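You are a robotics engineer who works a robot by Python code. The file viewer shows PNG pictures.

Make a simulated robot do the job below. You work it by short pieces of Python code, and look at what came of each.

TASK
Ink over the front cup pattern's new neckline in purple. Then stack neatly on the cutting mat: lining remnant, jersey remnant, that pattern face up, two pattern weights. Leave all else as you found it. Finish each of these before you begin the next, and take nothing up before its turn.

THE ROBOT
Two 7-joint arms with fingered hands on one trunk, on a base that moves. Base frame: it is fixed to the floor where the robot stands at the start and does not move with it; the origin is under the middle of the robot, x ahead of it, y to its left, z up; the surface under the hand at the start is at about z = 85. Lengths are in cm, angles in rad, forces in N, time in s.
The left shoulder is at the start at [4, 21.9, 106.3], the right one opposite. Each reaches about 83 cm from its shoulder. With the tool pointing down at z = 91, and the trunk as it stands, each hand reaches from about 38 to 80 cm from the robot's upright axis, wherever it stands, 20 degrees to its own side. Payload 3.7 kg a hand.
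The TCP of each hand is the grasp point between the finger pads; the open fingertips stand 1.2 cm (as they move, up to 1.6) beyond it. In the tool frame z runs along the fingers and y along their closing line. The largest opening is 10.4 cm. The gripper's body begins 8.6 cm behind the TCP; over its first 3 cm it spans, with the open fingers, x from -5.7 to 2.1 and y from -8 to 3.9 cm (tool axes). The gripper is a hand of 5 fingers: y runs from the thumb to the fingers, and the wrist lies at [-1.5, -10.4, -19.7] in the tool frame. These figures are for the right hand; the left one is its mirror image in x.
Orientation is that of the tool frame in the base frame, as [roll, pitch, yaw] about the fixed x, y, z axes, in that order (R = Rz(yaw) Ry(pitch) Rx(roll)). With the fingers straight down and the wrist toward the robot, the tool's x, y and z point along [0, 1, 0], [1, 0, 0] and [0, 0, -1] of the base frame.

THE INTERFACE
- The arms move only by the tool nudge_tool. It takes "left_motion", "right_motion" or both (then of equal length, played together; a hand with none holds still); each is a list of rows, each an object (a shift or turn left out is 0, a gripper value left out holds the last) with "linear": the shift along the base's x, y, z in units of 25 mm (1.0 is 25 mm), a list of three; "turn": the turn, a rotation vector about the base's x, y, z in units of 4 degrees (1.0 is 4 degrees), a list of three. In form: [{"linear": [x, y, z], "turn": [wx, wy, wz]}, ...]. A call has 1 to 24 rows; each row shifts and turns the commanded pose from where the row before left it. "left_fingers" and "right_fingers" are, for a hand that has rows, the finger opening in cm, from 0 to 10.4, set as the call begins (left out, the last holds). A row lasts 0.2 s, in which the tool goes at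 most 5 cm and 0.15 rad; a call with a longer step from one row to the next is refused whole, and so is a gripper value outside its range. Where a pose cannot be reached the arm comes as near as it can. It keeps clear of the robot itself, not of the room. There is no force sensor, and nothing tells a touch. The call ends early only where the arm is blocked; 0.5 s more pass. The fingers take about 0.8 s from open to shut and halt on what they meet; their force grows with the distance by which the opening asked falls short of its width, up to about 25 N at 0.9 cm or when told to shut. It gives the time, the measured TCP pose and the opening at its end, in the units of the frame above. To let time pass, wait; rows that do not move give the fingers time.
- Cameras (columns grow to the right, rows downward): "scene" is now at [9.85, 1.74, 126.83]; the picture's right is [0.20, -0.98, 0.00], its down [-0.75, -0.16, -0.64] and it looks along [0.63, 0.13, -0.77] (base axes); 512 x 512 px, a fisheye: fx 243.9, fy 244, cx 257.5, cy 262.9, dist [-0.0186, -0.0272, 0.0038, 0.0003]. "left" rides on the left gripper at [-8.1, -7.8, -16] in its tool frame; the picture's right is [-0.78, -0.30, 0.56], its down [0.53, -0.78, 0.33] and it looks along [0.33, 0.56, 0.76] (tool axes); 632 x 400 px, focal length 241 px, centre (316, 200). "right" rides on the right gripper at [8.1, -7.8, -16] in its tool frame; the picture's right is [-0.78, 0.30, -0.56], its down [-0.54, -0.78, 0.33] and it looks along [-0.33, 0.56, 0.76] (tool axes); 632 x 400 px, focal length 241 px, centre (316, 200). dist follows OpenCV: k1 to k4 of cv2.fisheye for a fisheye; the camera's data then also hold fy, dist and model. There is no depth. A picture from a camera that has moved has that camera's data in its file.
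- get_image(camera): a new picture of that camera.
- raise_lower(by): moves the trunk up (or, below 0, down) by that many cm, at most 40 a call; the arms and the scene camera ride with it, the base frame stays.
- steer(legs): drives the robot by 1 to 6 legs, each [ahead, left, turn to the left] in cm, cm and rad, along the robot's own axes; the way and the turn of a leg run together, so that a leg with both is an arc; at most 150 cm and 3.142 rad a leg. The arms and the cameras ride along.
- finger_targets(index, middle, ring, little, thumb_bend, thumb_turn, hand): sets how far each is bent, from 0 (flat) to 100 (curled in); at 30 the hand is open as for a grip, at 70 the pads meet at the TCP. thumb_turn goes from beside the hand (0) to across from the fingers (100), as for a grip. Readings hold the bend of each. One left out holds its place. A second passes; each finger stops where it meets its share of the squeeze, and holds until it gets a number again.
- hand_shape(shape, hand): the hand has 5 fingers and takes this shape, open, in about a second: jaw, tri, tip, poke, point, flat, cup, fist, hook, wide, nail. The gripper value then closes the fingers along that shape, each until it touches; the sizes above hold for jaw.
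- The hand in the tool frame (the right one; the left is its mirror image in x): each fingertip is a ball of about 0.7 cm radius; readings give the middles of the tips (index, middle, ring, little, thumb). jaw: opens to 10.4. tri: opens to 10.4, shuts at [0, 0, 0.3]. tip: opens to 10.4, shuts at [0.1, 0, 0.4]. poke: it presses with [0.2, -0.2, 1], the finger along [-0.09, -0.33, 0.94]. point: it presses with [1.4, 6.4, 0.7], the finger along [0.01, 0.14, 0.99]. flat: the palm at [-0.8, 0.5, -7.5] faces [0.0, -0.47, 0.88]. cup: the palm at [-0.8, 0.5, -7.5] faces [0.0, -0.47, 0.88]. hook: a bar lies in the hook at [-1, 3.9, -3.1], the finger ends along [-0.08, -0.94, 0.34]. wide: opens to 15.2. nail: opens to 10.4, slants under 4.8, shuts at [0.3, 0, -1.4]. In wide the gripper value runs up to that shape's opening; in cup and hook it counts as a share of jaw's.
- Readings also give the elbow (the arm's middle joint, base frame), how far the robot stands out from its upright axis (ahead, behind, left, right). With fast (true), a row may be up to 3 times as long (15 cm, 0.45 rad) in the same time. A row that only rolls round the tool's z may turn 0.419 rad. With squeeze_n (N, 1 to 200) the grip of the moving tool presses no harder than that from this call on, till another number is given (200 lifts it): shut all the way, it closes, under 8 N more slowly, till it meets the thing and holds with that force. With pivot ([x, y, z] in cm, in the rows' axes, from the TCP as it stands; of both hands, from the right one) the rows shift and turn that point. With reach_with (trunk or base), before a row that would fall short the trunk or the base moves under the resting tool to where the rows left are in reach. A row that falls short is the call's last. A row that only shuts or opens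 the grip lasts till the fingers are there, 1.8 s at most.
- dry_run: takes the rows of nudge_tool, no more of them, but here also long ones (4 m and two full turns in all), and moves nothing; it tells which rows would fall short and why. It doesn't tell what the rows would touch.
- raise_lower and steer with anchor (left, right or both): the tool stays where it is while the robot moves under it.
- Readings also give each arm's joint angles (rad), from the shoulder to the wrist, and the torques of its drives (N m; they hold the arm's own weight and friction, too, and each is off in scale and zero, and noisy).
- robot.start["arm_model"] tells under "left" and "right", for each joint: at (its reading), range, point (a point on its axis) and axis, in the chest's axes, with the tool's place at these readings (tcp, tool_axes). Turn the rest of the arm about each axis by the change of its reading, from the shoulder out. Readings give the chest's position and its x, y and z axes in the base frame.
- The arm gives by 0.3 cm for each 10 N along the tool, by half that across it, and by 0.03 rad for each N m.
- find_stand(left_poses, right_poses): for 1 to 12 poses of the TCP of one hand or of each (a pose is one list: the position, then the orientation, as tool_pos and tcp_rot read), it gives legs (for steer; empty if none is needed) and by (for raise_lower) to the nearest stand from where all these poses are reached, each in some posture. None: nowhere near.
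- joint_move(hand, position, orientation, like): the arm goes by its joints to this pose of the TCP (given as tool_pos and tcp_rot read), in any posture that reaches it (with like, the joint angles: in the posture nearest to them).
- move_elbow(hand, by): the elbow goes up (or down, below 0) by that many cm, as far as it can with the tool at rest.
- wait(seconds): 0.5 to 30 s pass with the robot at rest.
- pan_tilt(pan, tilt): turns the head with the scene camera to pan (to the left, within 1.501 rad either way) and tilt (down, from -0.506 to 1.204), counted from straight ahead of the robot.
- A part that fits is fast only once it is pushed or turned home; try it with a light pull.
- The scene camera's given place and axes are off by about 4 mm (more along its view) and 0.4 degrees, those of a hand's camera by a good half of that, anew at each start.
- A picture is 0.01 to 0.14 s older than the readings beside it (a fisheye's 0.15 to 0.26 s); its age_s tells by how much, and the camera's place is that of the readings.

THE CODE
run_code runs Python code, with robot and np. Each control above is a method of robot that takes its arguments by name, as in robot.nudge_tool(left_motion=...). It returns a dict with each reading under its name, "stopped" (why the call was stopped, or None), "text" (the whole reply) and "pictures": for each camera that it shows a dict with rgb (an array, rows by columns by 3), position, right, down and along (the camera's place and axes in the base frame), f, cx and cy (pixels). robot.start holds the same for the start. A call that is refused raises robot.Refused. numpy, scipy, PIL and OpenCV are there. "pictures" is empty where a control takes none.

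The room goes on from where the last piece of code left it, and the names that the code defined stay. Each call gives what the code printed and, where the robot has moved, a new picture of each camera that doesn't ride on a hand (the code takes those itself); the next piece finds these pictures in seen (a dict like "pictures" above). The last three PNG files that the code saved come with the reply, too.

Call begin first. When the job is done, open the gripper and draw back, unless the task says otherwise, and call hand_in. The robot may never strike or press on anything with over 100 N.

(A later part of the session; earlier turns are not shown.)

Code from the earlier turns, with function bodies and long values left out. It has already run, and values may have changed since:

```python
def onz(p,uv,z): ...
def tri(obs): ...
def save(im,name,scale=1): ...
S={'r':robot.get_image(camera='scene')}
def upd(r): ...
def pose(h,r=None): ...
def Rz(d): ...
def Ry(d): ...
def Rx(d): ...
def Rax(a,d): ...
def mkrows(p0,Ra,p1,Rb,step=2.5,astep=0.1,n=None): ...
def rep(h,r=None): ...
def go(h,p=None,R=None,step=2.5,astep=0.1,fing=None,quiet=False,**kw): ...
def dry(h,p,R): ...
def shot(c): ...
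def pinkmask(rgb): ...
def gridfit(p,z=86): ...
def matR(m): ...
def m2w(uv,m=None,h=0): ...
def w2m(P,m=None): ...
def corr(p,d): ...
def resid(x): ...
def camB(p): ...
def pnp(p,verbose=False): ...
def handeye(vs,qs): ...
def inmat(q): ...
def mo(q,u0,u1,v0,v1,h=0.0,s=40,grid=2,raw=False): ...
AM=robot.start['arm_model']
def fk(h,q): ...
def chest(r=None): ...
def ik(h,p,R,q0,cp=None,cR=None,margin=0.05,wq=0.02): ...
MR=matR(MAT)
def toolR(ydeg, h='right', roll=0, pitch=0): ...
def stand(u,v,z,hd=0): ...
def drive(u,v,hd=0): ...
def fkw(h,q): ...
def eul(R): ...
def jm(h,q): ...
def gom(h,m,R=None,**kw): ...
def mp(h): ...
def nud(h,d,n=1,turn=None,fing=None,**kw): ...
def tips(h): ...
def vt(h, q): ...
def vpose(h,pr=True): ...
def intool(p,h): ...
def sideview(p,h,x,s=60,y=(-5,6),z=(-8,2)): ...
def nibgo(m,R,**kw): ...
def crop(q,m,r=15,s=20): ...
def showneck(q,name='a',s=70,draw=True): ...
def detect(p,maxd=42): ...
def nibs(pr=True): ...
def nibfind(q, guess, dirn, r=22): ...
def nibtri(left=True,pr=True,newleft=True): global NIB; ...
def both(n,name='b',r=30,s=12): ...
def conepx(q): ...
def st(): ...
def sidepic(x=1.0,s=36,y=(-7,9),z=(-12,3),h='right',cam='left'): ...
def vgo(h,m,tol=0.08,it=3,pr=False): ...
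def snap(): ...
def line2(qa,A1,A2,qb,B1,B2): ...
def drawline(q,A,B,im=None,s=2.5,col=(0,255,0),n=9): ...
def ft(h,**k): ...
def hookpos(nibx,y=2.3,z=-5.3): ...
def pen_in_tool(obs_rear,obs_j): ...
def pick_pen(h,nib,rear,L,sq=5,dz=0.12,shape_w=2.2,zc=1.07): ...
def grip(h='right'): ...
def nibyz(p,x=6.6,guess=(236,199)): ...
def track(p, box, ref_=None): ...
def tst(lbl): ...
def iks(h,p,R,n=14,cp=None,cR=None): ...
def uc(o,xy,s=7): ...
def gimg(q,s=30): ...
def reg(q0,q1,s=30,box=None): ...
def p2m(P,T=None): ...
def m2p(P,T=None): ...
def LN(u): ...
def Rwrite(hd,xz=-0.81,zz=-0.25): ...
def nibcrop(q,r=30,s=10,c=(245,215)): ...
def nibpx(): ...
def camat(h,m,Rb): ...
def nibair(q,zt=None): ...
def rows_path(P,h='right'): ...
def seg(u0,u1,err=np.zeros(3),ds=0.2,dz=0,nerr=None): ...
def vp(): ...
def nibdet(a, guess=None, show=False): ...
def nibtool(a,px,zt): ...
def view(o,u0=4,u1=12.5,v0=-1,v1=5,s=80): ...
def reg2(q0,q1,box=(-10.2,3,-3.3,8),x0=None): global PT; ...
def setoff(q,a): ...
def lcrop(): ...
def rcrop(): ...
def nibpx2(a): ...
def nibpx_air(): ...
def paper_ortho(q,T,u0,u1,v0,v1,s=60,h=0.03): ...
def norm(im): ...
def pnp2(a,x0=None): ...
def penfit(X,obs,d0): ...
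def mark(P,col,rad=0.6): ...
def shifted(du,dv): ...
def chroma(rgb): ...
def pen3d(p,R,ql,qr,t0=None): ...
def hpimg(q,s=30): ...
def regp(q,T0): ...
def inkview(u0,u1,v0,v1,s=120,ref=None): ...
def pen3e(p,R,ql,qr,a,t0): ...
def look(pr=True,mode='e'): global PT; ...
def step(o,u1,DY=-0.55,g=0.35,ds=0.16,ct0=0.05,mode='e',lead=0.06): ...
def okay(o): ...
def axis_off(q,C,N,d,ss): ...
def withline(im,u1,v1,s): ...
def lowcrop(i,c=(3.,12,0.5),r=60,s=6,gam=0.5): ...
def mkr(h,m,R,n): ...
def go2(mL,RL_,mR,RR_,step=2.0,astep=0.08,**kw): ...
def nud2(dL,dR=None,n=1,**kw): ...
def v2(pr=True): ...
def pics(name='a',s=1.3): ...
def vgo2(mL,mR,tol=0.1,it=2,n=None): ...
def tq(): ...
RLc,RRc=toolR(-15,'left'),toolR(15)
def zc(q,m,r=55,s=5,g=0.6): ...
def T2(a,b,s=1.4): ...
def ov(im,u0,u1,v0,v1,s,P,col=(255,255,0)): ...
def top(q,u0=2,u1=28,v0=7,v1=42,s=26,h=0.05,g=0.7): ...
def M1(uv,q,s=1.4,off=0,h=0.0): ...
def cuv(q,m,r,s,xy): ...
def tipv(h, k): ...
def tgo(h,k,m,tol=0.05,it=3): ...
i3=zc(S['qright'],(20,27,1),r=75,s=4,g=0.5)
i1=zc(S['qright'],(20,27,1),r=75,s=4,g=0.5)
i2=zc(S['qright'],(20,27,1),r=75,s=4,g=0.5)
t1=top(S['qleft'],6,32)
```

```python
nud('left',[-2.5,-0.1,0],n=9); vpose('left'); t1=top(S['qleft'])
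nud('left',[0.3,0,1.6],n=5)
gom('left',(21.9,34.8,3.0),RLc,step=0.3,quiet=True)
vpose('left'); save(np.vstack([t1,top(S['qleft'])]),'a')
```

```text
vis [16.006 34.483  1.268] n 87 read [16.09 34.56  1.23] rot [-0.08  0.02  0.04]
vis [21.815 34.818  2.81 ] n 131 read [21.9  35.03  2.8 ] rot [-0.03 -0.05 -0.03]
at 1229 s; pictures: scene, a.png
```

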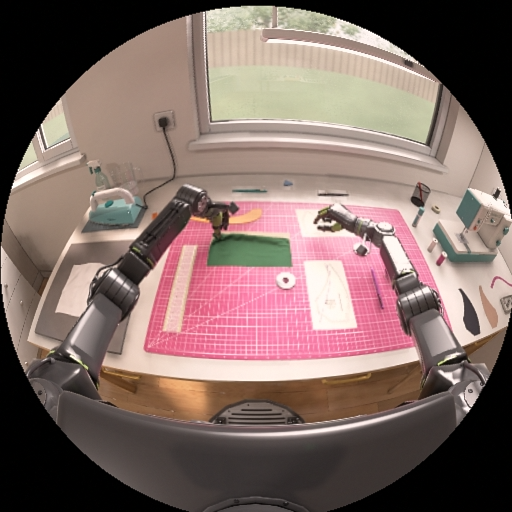

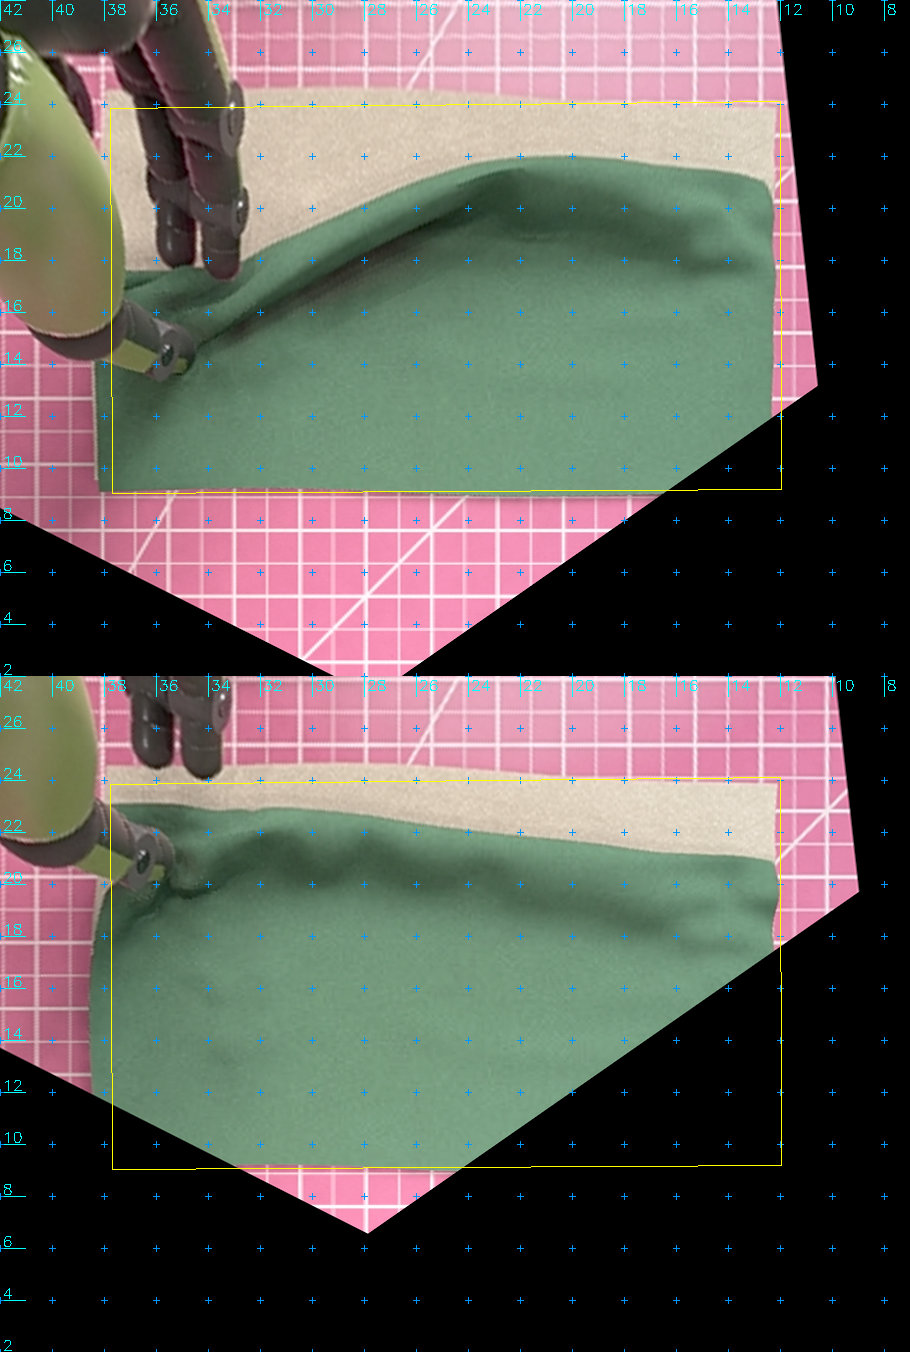

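```python
print(np.round(AM['right']['range'],2)); print(chest(), S['r']['robot x, y, heading'])
q0=np.array([1.08,0.53,-0.86,1.2,1.2,-1.0,-0.3])
for yd in (60,75,90):
  for roll in (0,20,35):
    out=[]; q=q0.copy()
    for m in [(-16.8,12.7,1.1),(-5,12.7,17),(23,13.3,16),(17,13.3,9),(9.8,13.3,1.3)]:
        q,e,pts=ik('right',m2w(np.array(m,float)),toolR(yd,'right',roll=roll),q)
        out.append((round(e,1),np.round(q,1).tolist(),round(pts[3][2]-85.43)))
    print(yd,roll); [print('   ',o) for o in out]
```

```text
[[-1.15  2.97]
 [-0.4   2.57]
 [-2.57  2.57]
 [ 0.03  2.51]
 [-2.86  2.86]
 [-2.01  2.01]
 [-3.    3.  ]]
(array([ 15.7 ,  47.02, 120.5 ]), array([[ 9.808e-01,  1.950e-01,  3.500e-03],
       [-1.950e-01,  9.808e-01, -1.300e-03],
       [-3.700e-03,  6.000e-04,  1.000e+00]])) [15.85, 47.17, -0.19]
60 0
    (np.float64(0.0), [0.5, 1.0, -1.0, 2.4, 0.8, -1.1, 0.2], 18)
    (np.float64(0.0), [1.0, 0.8, -0.8, 2.1, 1.3, -1.4, 0.1], 23)
    (np.float64(0.0), [1.5, 0.1, -0.8, 0.4, 1.3, -1.3, -0.9], 33)
    (np.float64(0.0), [1.1, 0.3, -0.8, 1.0, 1.3, -1.2, -0.6], 23)
    (np.float64(0.0), [0.9, 0.5, -0.9, 1.4, 1.2, -1.1, -0.5], 18)
60 20
    (np.float64(2.1), [0.1, 0.7, -0.8, 2.5, 0.3, -1.3, -0.0], 10)
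    (np.float64(0.0), [0.7, 0.4, -0.5, 2.3, 0.8, -1.9, -0.1], 13)
    (np.float64(0.0), [1.2, 0.2, -0.6, 1.0, 0.8, -1.3, -0.7], 24)
    (np.float64(0.0), [0.9, 0.3, -0.6, 1.4, 0.7, -1.3, -0.6], 17)
    (np.float64(0.0), [0.6, 0.4, -0.6, 1.6, 0.6, -1.2, -0.5], 12)
60 35
    (np.float64(2.4), [-0.2, 0.5, -0.8, 2.5, -0.3, -1.3, -0.3], 7)
    (np.float64(0.1), [0.5, 0.2, -0.4, 2.5, 0.3, -2.0, -0.5], 8)
    (np.float64(0.0), [1.0, 0.1, -0.4, 1.3, 0.4, -1.3, -0.9], 18)
    (np.float64(0.0), [0.7, 0.1, -0.4, 1.6, 0.3, -1.3, -0.8], 12)
    (np.float64(0.0), [0.4, 0.2, -0.5, 1.8, 0.3, -1.2, -0.7], 7)
75 0
    (np.float64(0.0), [0.6, 1.0, -1.1, 2.3, 1.0, -1.0, -0.1], 20)
    (np.float64(0.0), [1.1, 0.8, -0.9, 2.0, 1.5, -1.4, -0.2], 25)
    (np.float64(1.6), [1.6, 0.1, -1.8, 0.3, 2.4, -1.2, -1.2], 36)
    (np.float64(0.0), [1.6, 0.3, -1.9, 0.8, 2.4, -1.0, -1.1], 35)
    (np.float64(0.0), [1.5, 0.5, -2.0, 1.2, 2.3, -0.7, -1.0], 33)
75 20
    (np.float64(1.2), [0.3, 0.9, -0.9, 2.5, 0.5, -1.1, -0.2], 15)
    (np.float64(0.0), [0.9, 0.7, -0.7, 2.3, 1.1, -1.5, -0.2], 21)
    (np.float64(0.0), [1.3, 0.3, -0.9, 0.9, 1.3, -1.2, -1.0], 28)
    (np.float64(0.0), [1.1, 0.4, -0.9, 1.3, 1.2, -1.1, -0.8], 22)
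    (np.float64(0.0), [0.8, 0.5, -0.9, 1.6, 1.0, -1.0, -0.7], 17)
75 35
    (np.float64(2.7), [-0.2, 0.7, -0.7, 2.5, 0.1, -1.0, -0.5], 10)
    (np.float64(0.0), [0.6, 0.5, -0.5, 2.4, 0.7, -1.7, -0.4], 13)
    (np.float64(0.0), [1.1, 0.2, -0.6, 1.2, 0.8, -1.2, -1.0], 21)
    (np.float64(0.0), [0.8, 0.3, -0.6, 1.5, 0.8, -1.1, -0.9], 15)
    (np.float64(0.0), [0.5, 0.4, -0.6, 1.7, 0.6, -1.0, -0.8], 11)
90 0
    (np.float64(0.0), [0.7, 1.0, -1.1, 2.3, 1.3, -1.0, -0.5], 20)
    (np.float64(0.0), [1.1, 0.8, -0.9, 1.9, 1.7, -1.4, -0.5], 26)
    (np.float64(3.5), [1.6, 0.1, -2.0, 0.3, 2.6, -1.3, -1.5], 36)
    (np.float64(0.0), [1.6, 0.2, -2.0, 0.4, 2.6, -1.3, -1.5], 34)
    (np.float64(0.0), [1.6, 0.4, -2.1, 1.1, 2.6, -0.9, -1.4], 34)
90 20
    (np.float64(0.0), [0.5, 1.0, -1.1, 2.4, 0.7, -0.9, -0.3], 20)
    (np.float64(0.0), [1.0, 0.9, -0.9, 2.2, 1.4, -1.2, -0.5], 25)
    (np.float64(0.0), [1.4, 0.2, -0.9, 0.6, 1.5, -1.3, -1.4], 31)
    (np.float64(0.0), [1.1, 0.4, -0.9, 1.1, 1.4, -1.2, -1.2], 24)
    (np.float64(0.0), [0.9, 0.6, -1.0, 1.4, 1.3, -1.0, -1.1], 19)
90 35
    (np.float64(1.5), [0.4, 1.1, -1.2, 2.5, 0.3, -0.7, -0.3], 20)
    (np.float64(0.0), [1.0, 1.0, -1.0, 2.4, 1.1, -1.1, -0.4], 26)
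    (np.float64(0.0), [1.3, 0.4, -1.0, 1.1, 1.4, -1.0, -1.3], 27)
    (np.float64(0.0), [1.1, 0.6, -1.0, 1.4, 1.3, -0.9, -1.1], 23)
    (np.float64(0.0), [0.8, 0.7, -1.1, 1.6, 1.1, -0.7, -1.0], 19)
at 1229 s; pictures: none, as the robot has not moved
```

```python
gom('right',(22,4,7),toolR(40,pitch=25),step=1.5,quiet=True)
gom('right',(19.3,10,6),toolR(20,pitch=3),step=1.5,quiet=True)
gom('right',(19.2,14.2,3.5),RRc,step=1.0,fing=3.6)
vgo('right',(19.2,14.2,1.8),tol=0.1,it=2)
vgo('right',(19.2,14.2,1.26),tol=0.05,it=3); print(tips('right').round(2))
nud('right',[0,0,0],n=2,fing=2.4); nud('right',[0,0,0],n=2,fing=1.2); nud('right',[0,0,0],n=4,fing=0,squeeze_n=12)
print(grip('right'))
nud('right',[-0.7,0,2.2],n=8)
v2(); pics('b',1.4); save(np.vstack([top(S['qleft']),top(S['qright'])]),'a')
```

```text
right [77.29, 25.37, 88.81] [-3.139, -0.001, 1.624] w 3.24 q [1.141, 0.363, -1.187, 1.175, 0.792, -1.042, 0.559] elb [40.39, 10.1, 108.84] stop None
  err [-0.14 -0.07 -0.13] 0.2
vis [19.228 14.181  1.862] n 123 read [19.35 14.19  1.93] rot [-0.1   0.   -0.01]
vis [19.194 14.307  1.183] n 120 read [19.37 14.19  1.23] rot [-0.09 -0.01  0.01]
[[21.77 14.87  0.82]
 [19.2  13.25  5.95]
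 [19.38 11.59  6.82]
 [19.56 10.52  7.42]
 [16.89 13.53  0.95]]
(0.9, [[0.06, 0.7, 0.32], [-0.78, -0.28, -5.76], [-0.03, -0.82, 0.2]])
left vis [21.86 34.91  2.86] read [21.79 34.92  2.83] n 130 w 1.94 q [1.028, 0.239, -0.812, 0.983, 0.656, -1.073, 0.234] elb h 19.9
right vis [18.49 14.07  3.51] read [18.73 14.12  3.53] n 146 w 0.9 q [1.131, 0.377, -1.176, 1.211, 0.778, -1.059, 0.572] elb h 22.9
at 1246 s; pictures: scene, b.png, a.png
```

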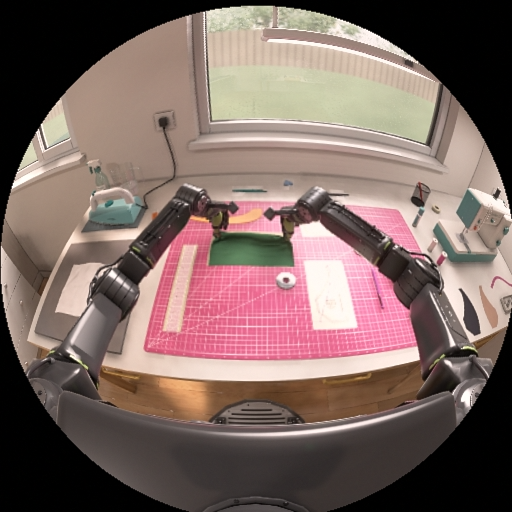

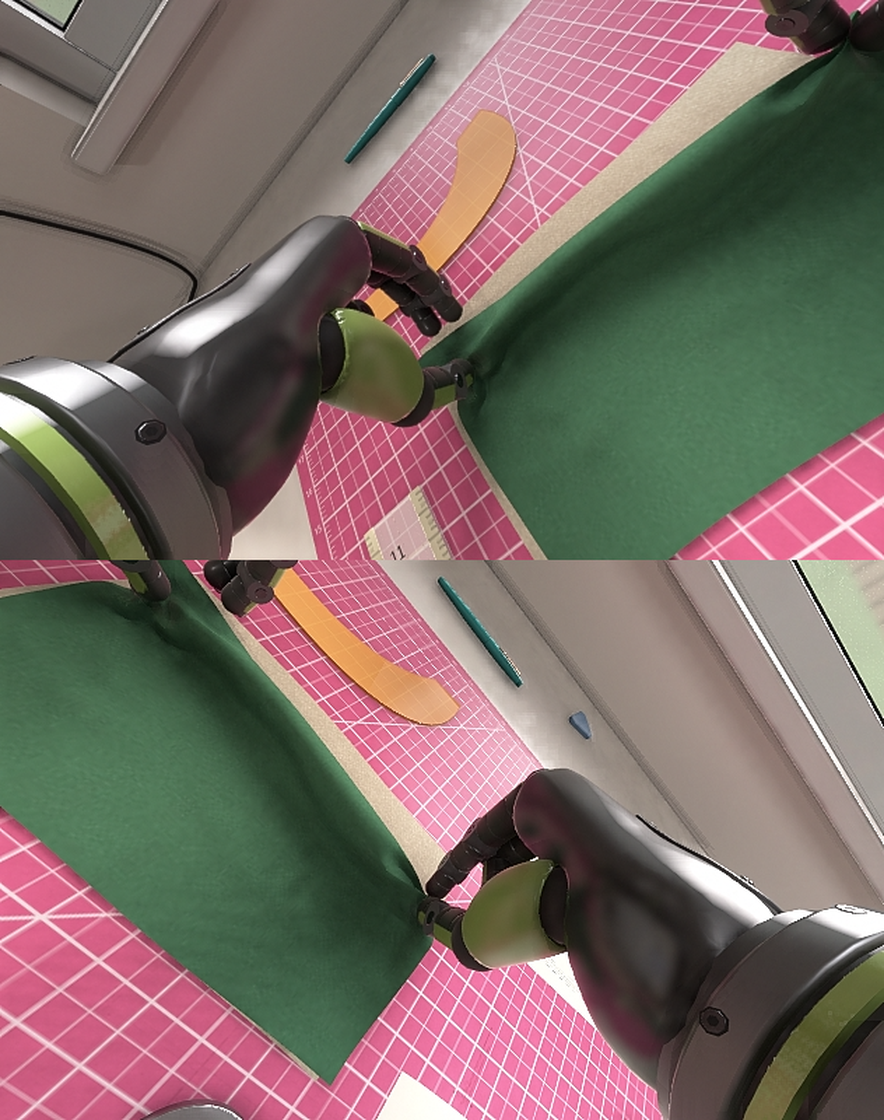

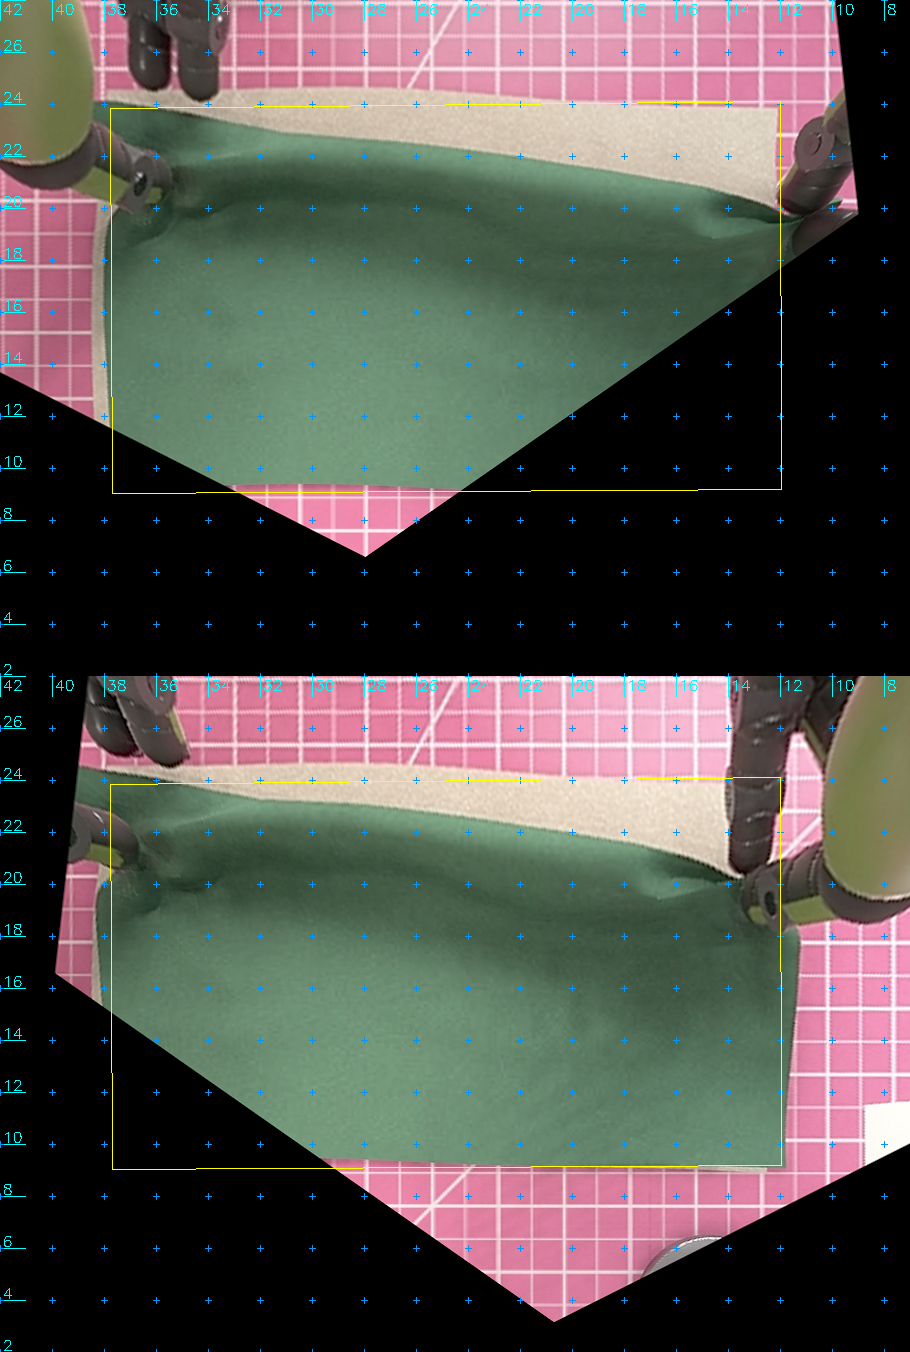

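```python
r=go2((18.5,35.1,8.5),RLc,(15.0,14.2,7.3),RRc,step=0.6)
r=go2((12.5,35.3,16.0),RLc,(10.5,14.3,13.8),RRc,step=0.6)
r=go2((-12.8,35.0,16.0),RLc,(-14.5,14.0,13.8),RRc,step=0.9); upd(robot.wait(seconds=0.5))
v2(); pics('b',1.4)
```

```text
left vis [-10.4   34.85  15.92] read [-10.47  35.03  15.91] n 139 w 1.94 q [0.991, 0.749, -0.927, 2.512, 0.85, -1.808, 1.112] elb h 23.2
right vis [-11.2   14.18  13.6 ] read [-11.1   14.19  13.63] n 154 w 0.89 q [1.084, 0.693, -1.168, 2.51, 0.75, -1.773, 1.274] elb h 23.8
at 1267 s; pictures: scene, b.png
```

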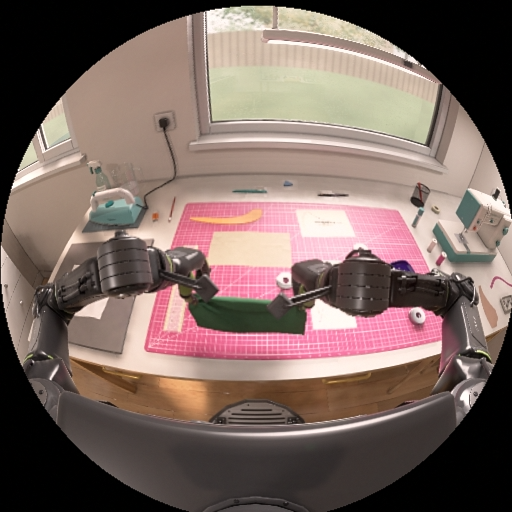

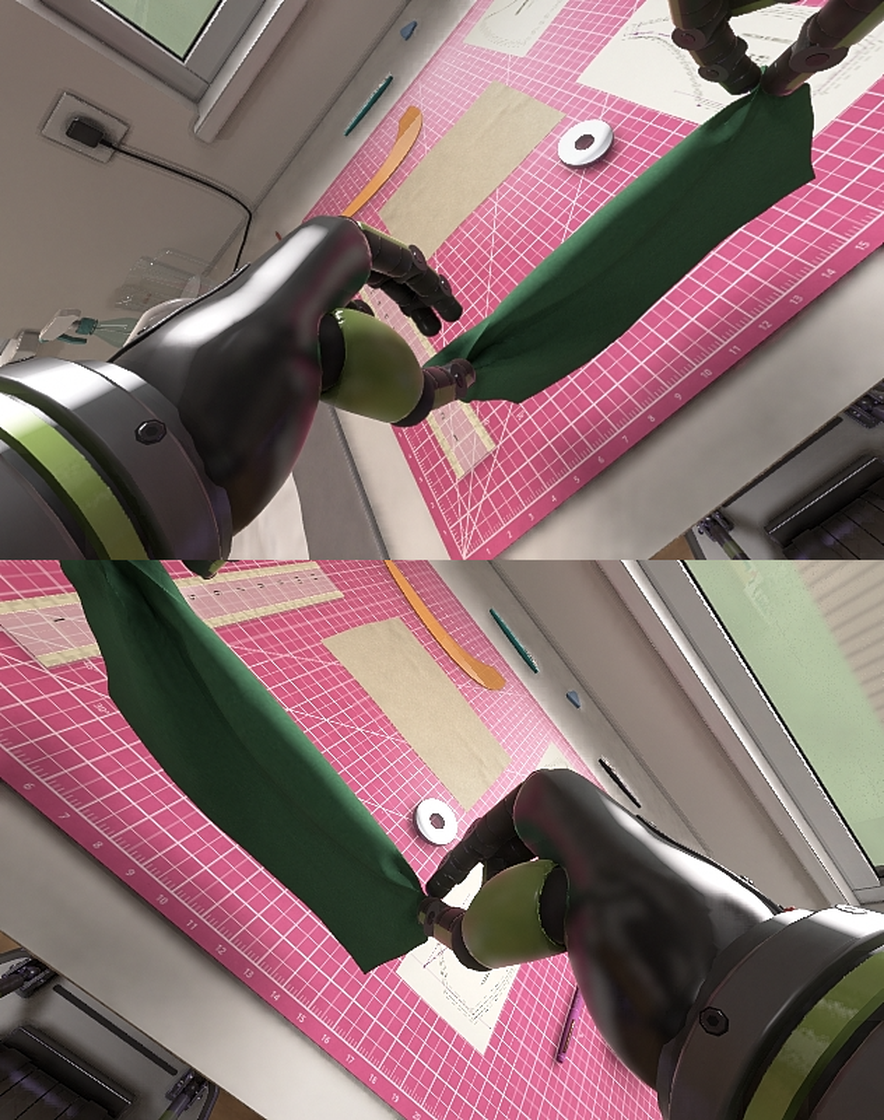

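```python
nud2([3,0,0],n=5); drive(-52.5,23.5,0); v2()
r=go2((-13.0,35.2,14.0),RLc,(-14.5,14.2,11.8),RRc,step=0.5)
r=go2((-12.6,35.2,12.6),RLc,(-14.1,14.2,10.5),RRc,step=0.4)
r=go2((-10.6,35.2,11.3),RLc,(-12.6,14.2,9.6),RRc,step=0.4)
r=go2((-8.2,35.2,9.6),RLc,(-10.7,14.2,8.1),RRc,step=0.4)
r=go2((-4.7,35.2,6.9),RLc,(-7.7,14.2,5.8),RRc,step=0.4)
v2(); pics('b',1.4); save(np.vstack([top(S['qleft'],-20,6),top(S['qright'],-20,6)]),'a')
```

```text
stop None at [-52.9  23.1   0. ] -0.32271566030627286 [8.64, 49.29, 120.77]
left vis [-14.13  34.72  15.85] read [-14.29  34.86  15.98] n 68 w 1.96 q [1.021, 0.745, -0.944, 2.403, 0.85, -1.74, 1.049] elb h 23.6
right vis [-15.52  14.12  13.67] read [-15.5   14.14  13.78] n 78 w 0.89 q [1.094, 0.696, -1.15, 2.419, 0.759, -1.716, 1.208] elb h 24.3
left vis [-4.85 35.34  6.9 ] read [-4.83 35.38  6.91] n 140 w 1.96 q [0.89, 0.714, -1.033, 2.033, 0.649, -1.391, 0.845] elb h 20.4
right vis [-7.84 14.2   5.66] read [-7.7  14.1   5.63] n 122 w 0.89 q [0.972, 0.688, -1.223, 2.094, 0.595, -1.391, 1.026] elb h 21.3
at 1291 s; pictures: scene, b.png, a.png
```

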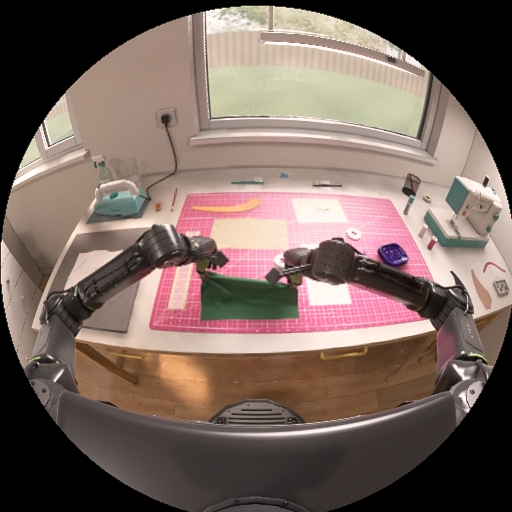

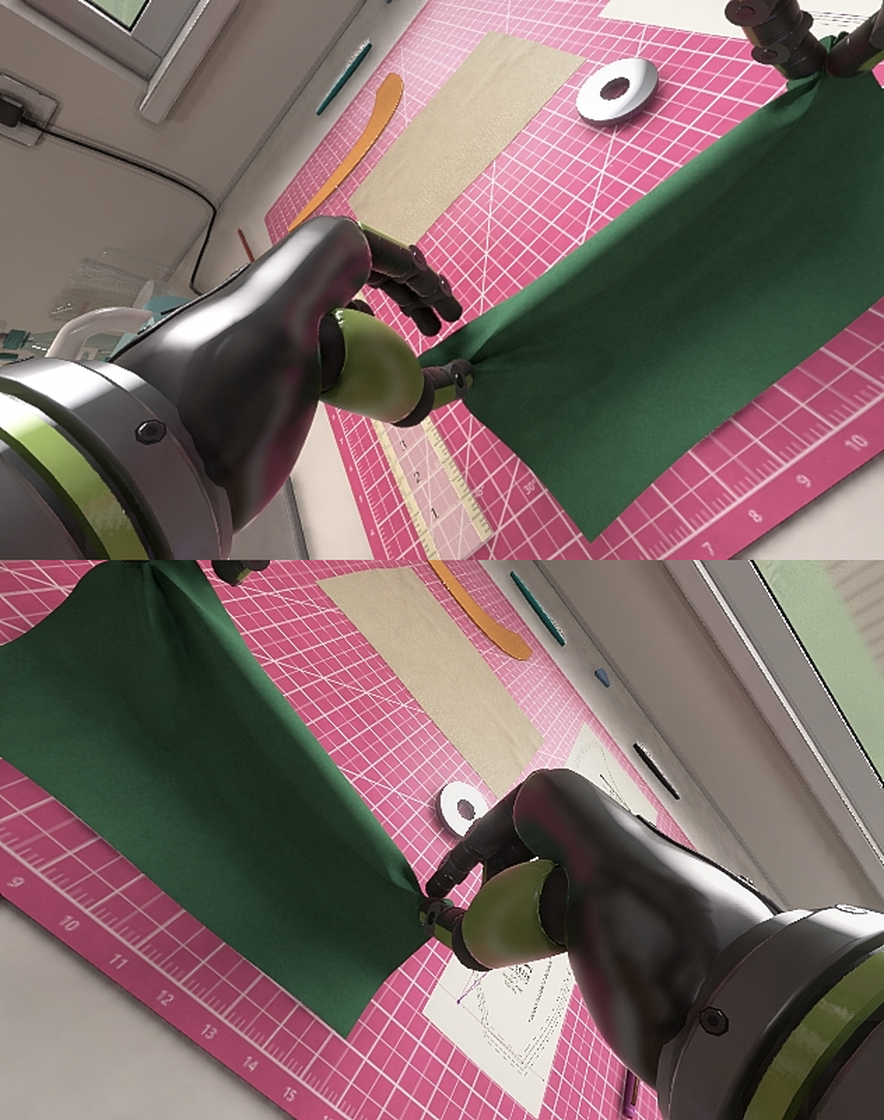

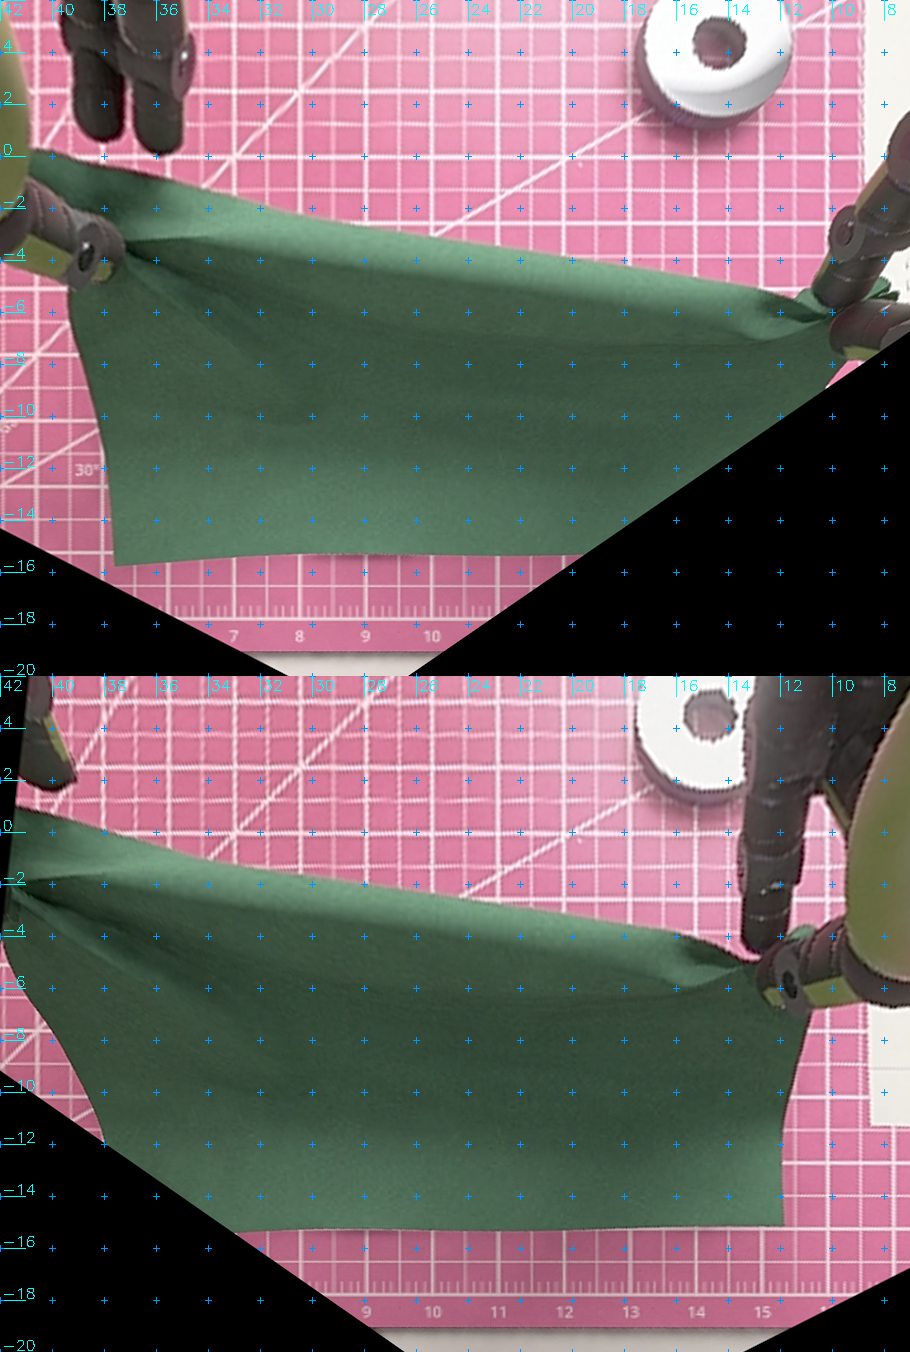

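```python
r=go2((-2.4,35.2,3.8),RLc,(-5.9,14.2,3.2),RRc,step=0.4)
r=go2((-1.6,35.2,1.7),RLc,(-5.2,14.2,1.6),RRc,step=0.4)
for w in (2.2,3.8): nud('right',[0.7,0.15,0],n=2,fing=w)
nud('right',[0,0,3],n=5)
for w in (3.5,5,6.5): nud('left',[0.73,-0.2,0],n=2,fing=w)
print(tips('left').round(2))
nud('left',[-0.3,0,2.0],n=5)
v2(); pics('b',1.4); save(np.vstack([top(S['qleft'],-20,6),top(S['qright'],-20,6)]),'a')
```

```text
[[ 3.96 32.78  1.48]
 [ 4.35 34.3   1.42]
 [ 0.32 37.23  7.34]
 [ 0.5  38.29  8.07]
 [-3.56 35.56  1.59]]
left vis [ 0.16 34.53  3.79] read [ 0.17 34.7   3.78] n 136 w 6.57 q [0.909, 0.623, -1.07, 1.792, 0.632, -1.26, 0.771] elb h 19.7
right vis [-3.79 14.5   4.34] read [-3.61 14.5   4.39] n 125 w 3.84 q [0.997, 0.628, -1.23, 1.922, 0.616, -1.312, 0.948] elb h 21.5
at 1307 s; pictures: scene, b.png, a.png
```

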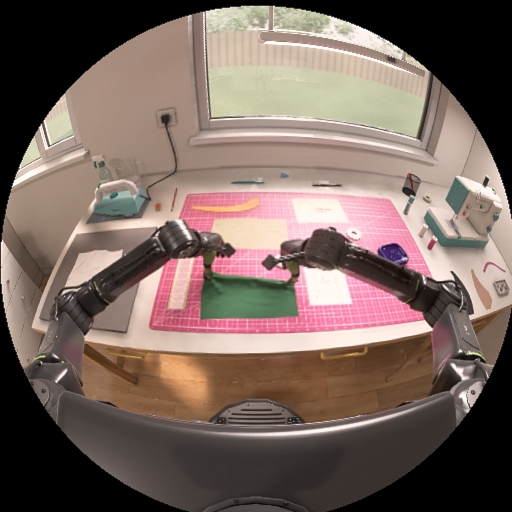

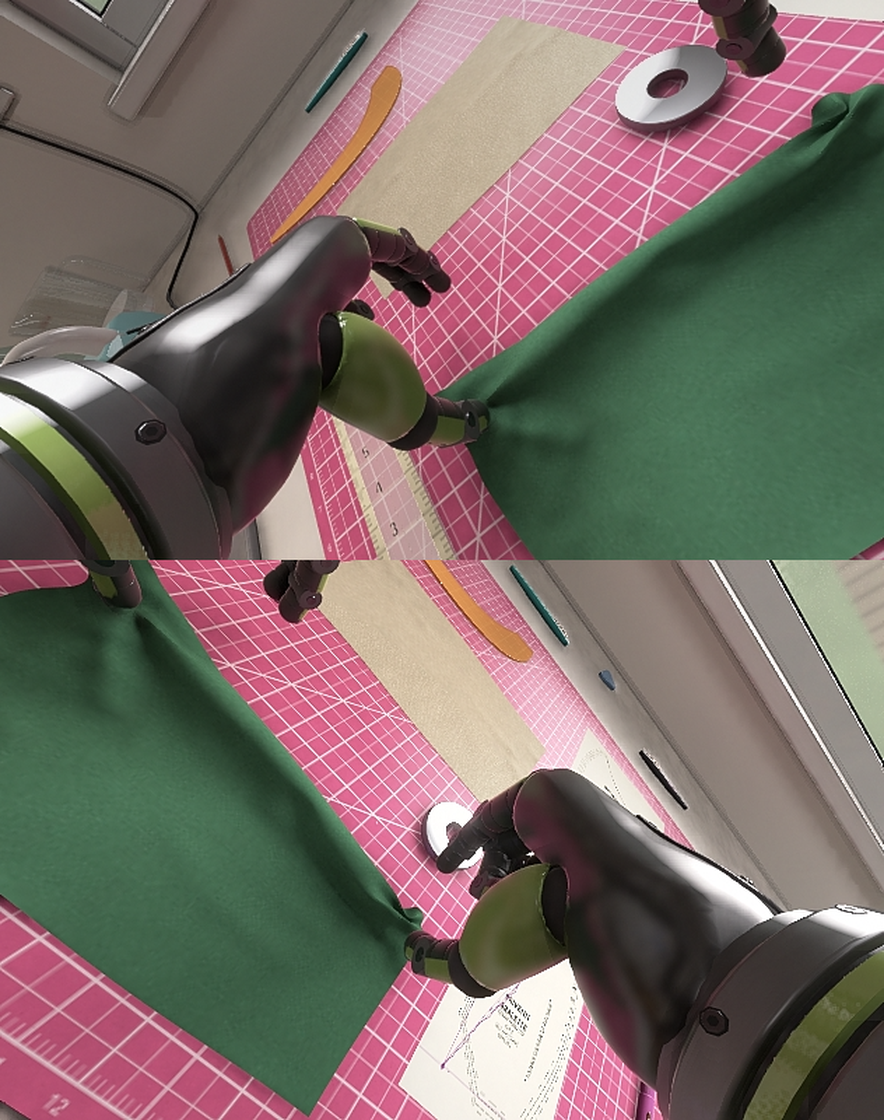

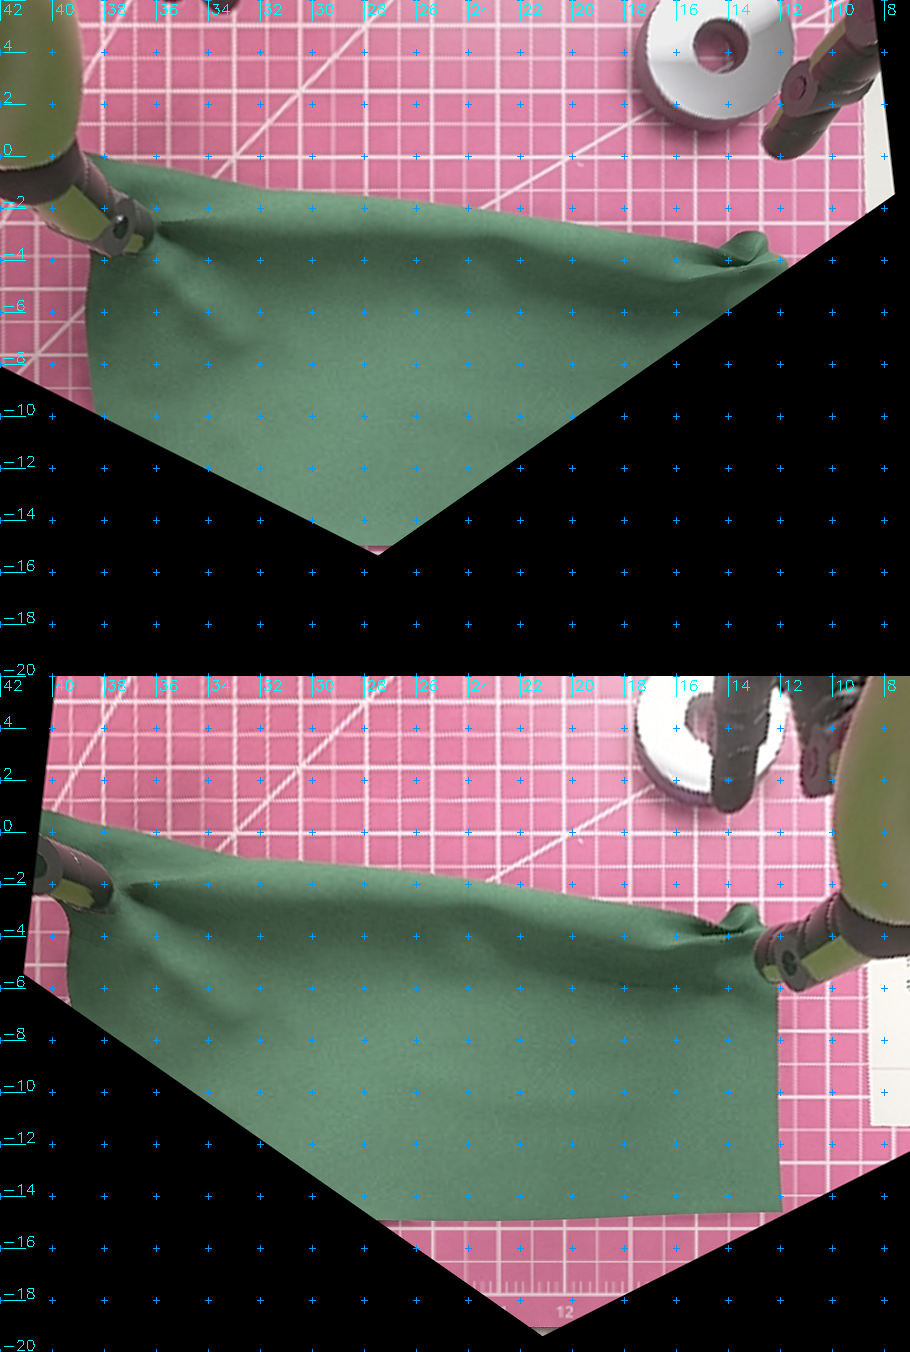

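```python
RR9=toolR(90,'right',roll=20); RL9=toolR(-90,'left',roll=20)
gom('right',(-5,16,7),toolR(50,roll=10),step=1.5,fing=1.5)
gom('right',(-6,20,6),RR9,step=1.5); print('elbow',w2m(np.array(S['r']['right_elbow'])))
gom('right',(-6.5,25,3),RR9,step=1.0)
v2(); pics('b',1.4); t=tips('left')[4]; save(np.hstack([zc(S['qright'],t,r=40,s=9,g=0.5),zc(S['qleft'],t,r=40,s=9,g=0.5)]),'a')
```

```text
right [54.03, 32.12, 92.42] [3.141, 0.177, 2.243] w 1.29 q [1.129, 0.691, -1.312, 1.958, 0.871, -1.101, 0.337] elb [26.71, 3.87, 110.12] stop None
  err [-0.08 -0.04 -0.01] 0.37
right [54.03, 36.3, 91.67] [3.14, 0.354, 2.932] w 1.29 q [1.197, 0.663, -1.419, 1.866, 1.234, -0.85, -0.503] elb [28.07, 4.33, 111.3] stop None
  err [0.08 0.02 0.24] 0.33
elbow [-24.77949512 -16.57241487  25.87131885]
right [54.57, 41.26, 88.36] [3.139, 0.341, 2.929] w 1.29 q [1.14, 0.515, -1.45, 1.785, 1.096, -0.838, -0.403] elb [30.23, 7.99, 108.84] stop None
  err [ 0.08 -0.02 -0.08] 0.57
left vis [ 0.15 34.54  3.76] read [ 0.16 34.69  3.75] n 84 w 6.57 q [0.911, 0.623, -1.068, 1.794, 0.634, -1.262, 0.771] elb h 19.0
right vis [-6.7  25.01  2.89] read [-6.41 25.    2.92] n 40 w 1.29 q [1.14, 0.515, -1.45, 1.785, 1.096, -0.838, -0.403] elb h 23.4
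at 1312 s; pictures: scene, b.png, a.png
```

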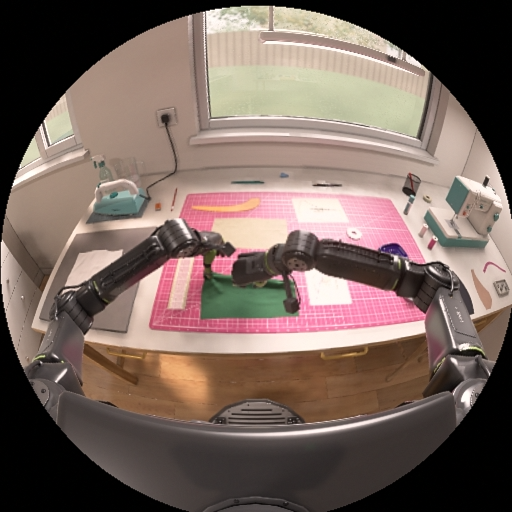

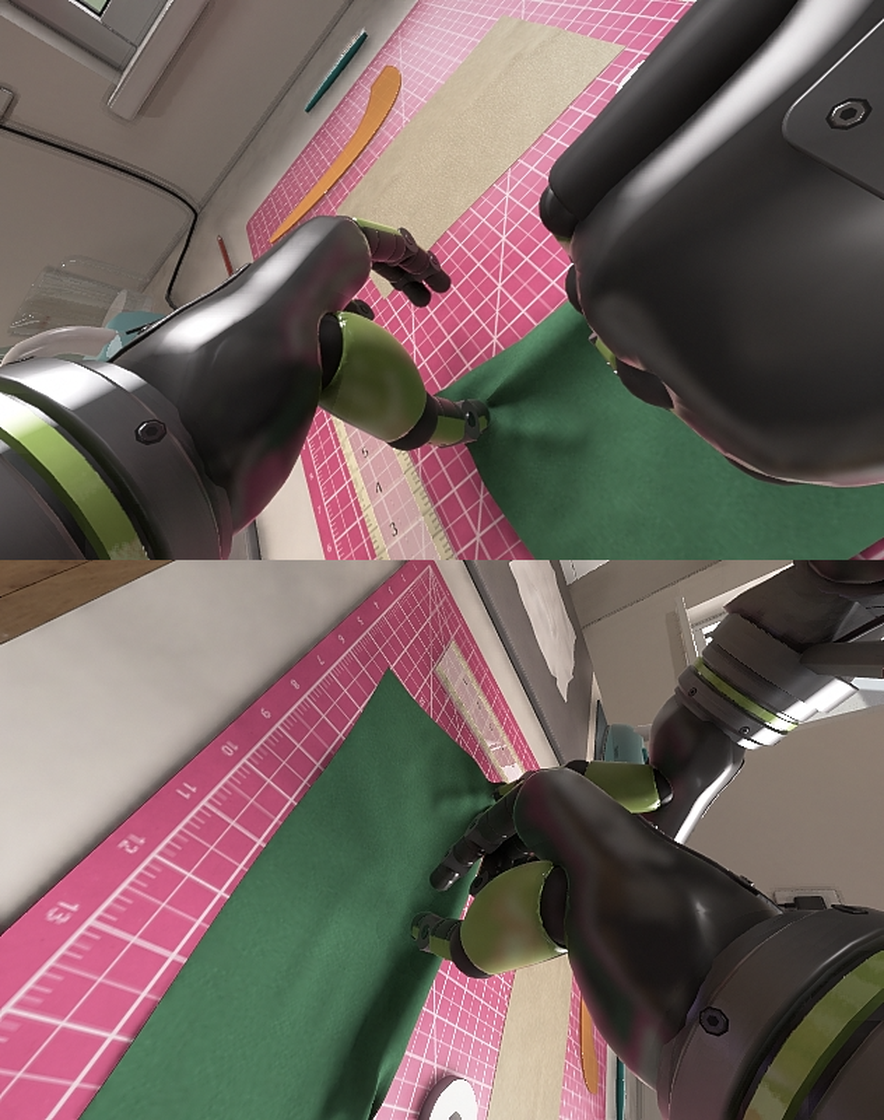

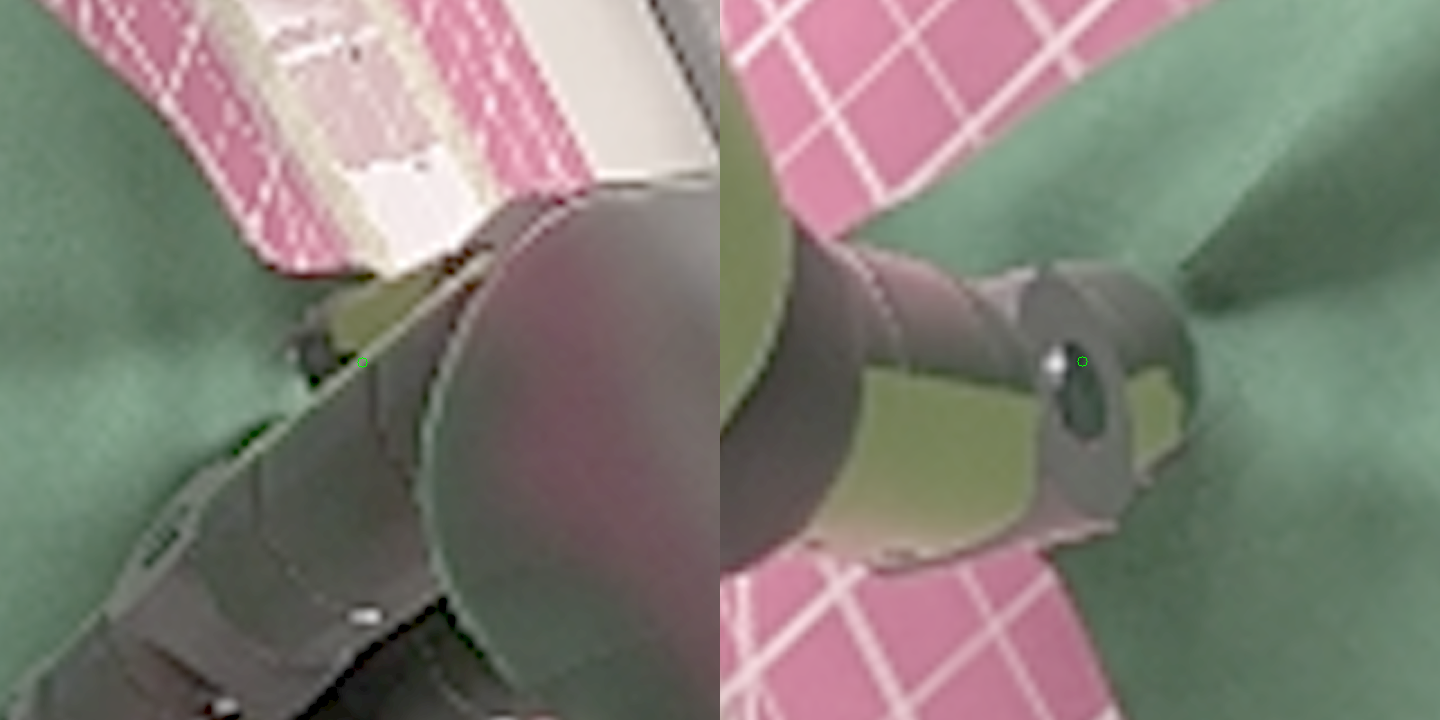

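```python
for w in (5,3.5,2.0): nud('left',[-0.73,0.2,0],n=2,fing=w)
th=tips('left')[4]; RL5=toolR(-50,'left')
tcp=th-(MR.T@RL5)@np.array(S['r']['left_fingertips'][4])+[0,0,-1.2]
gom('left',tcp,RL5,step=0.5,astep=0.06); print(tips('left').round(2))
gom('right',(-6.0,28.5,2.5),RR9,step=0.7); print(tips('right').round(2))
t=tips('right'); dz=min(t[0,2],t[4,2])-0.5
nud('right',[0,0,-dz],n=6); print(tips('right').round(2))
v2(); pics('b',1.4)
```

```text
left [60.35, 49.68, 87.78] [3.139, -0.007, 0.488] w 1.87 q [0.942, 0.73, -1.127, 1.733, 1.1, -0.986, 0.021] elb [41.74, 84.76, 106.66] stop None
  err [ 0.13  0.09 -0.22] 0.48
[[-1.96 32.62  1.95]
 [-0.73 33.65  1.88]
 [-1.1  36.54  7.98]
 [-0.23 37.31  8.56]
 [-3.62 35.75  2.01]]
right [55.56, 44.34, 87.78] [3.14, 0.347, 2.938] w 1.29 q [1.134, 0.41, -1.457, 1.703, 1.061, -0.841, -0.386] elb [31.92, 10.71, 108.16] stop None
  err [-0.13 -0.26 -0.16] 0.24
[[-5.96 29.68  2.01]
 [-6.88 27.81  7.04]
 [-5.55 27.45  8.43]
 [-4.79 27.46  9.36]
 [-5.93 26.64  2.08]]
[[-6.   29.85  0.92]
 [-6.98 28.    5.95]
 [-5.67 27.65  7.36]
 [-4.91 27.67  8.29]
 [-5.98 26.81  1.01]]
left vis [-2.48 34.25  2.42] read [-2.53 34.42  2.35] n 49 w 1.87 q [0.941, 0.73, -1.127, 1.733, 1.098, -0.984, 0.023] elb h 21.2
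right vis [-6.3  28.42  1.11] read [-6.12 28.39  1.26] n 45 w 1.3 q [1.122, 0.405, -1.484, 1.691, 1.031, -0.81, -0.377] elb h 22.5
at 1322 s; pictures: scene, b.png
```

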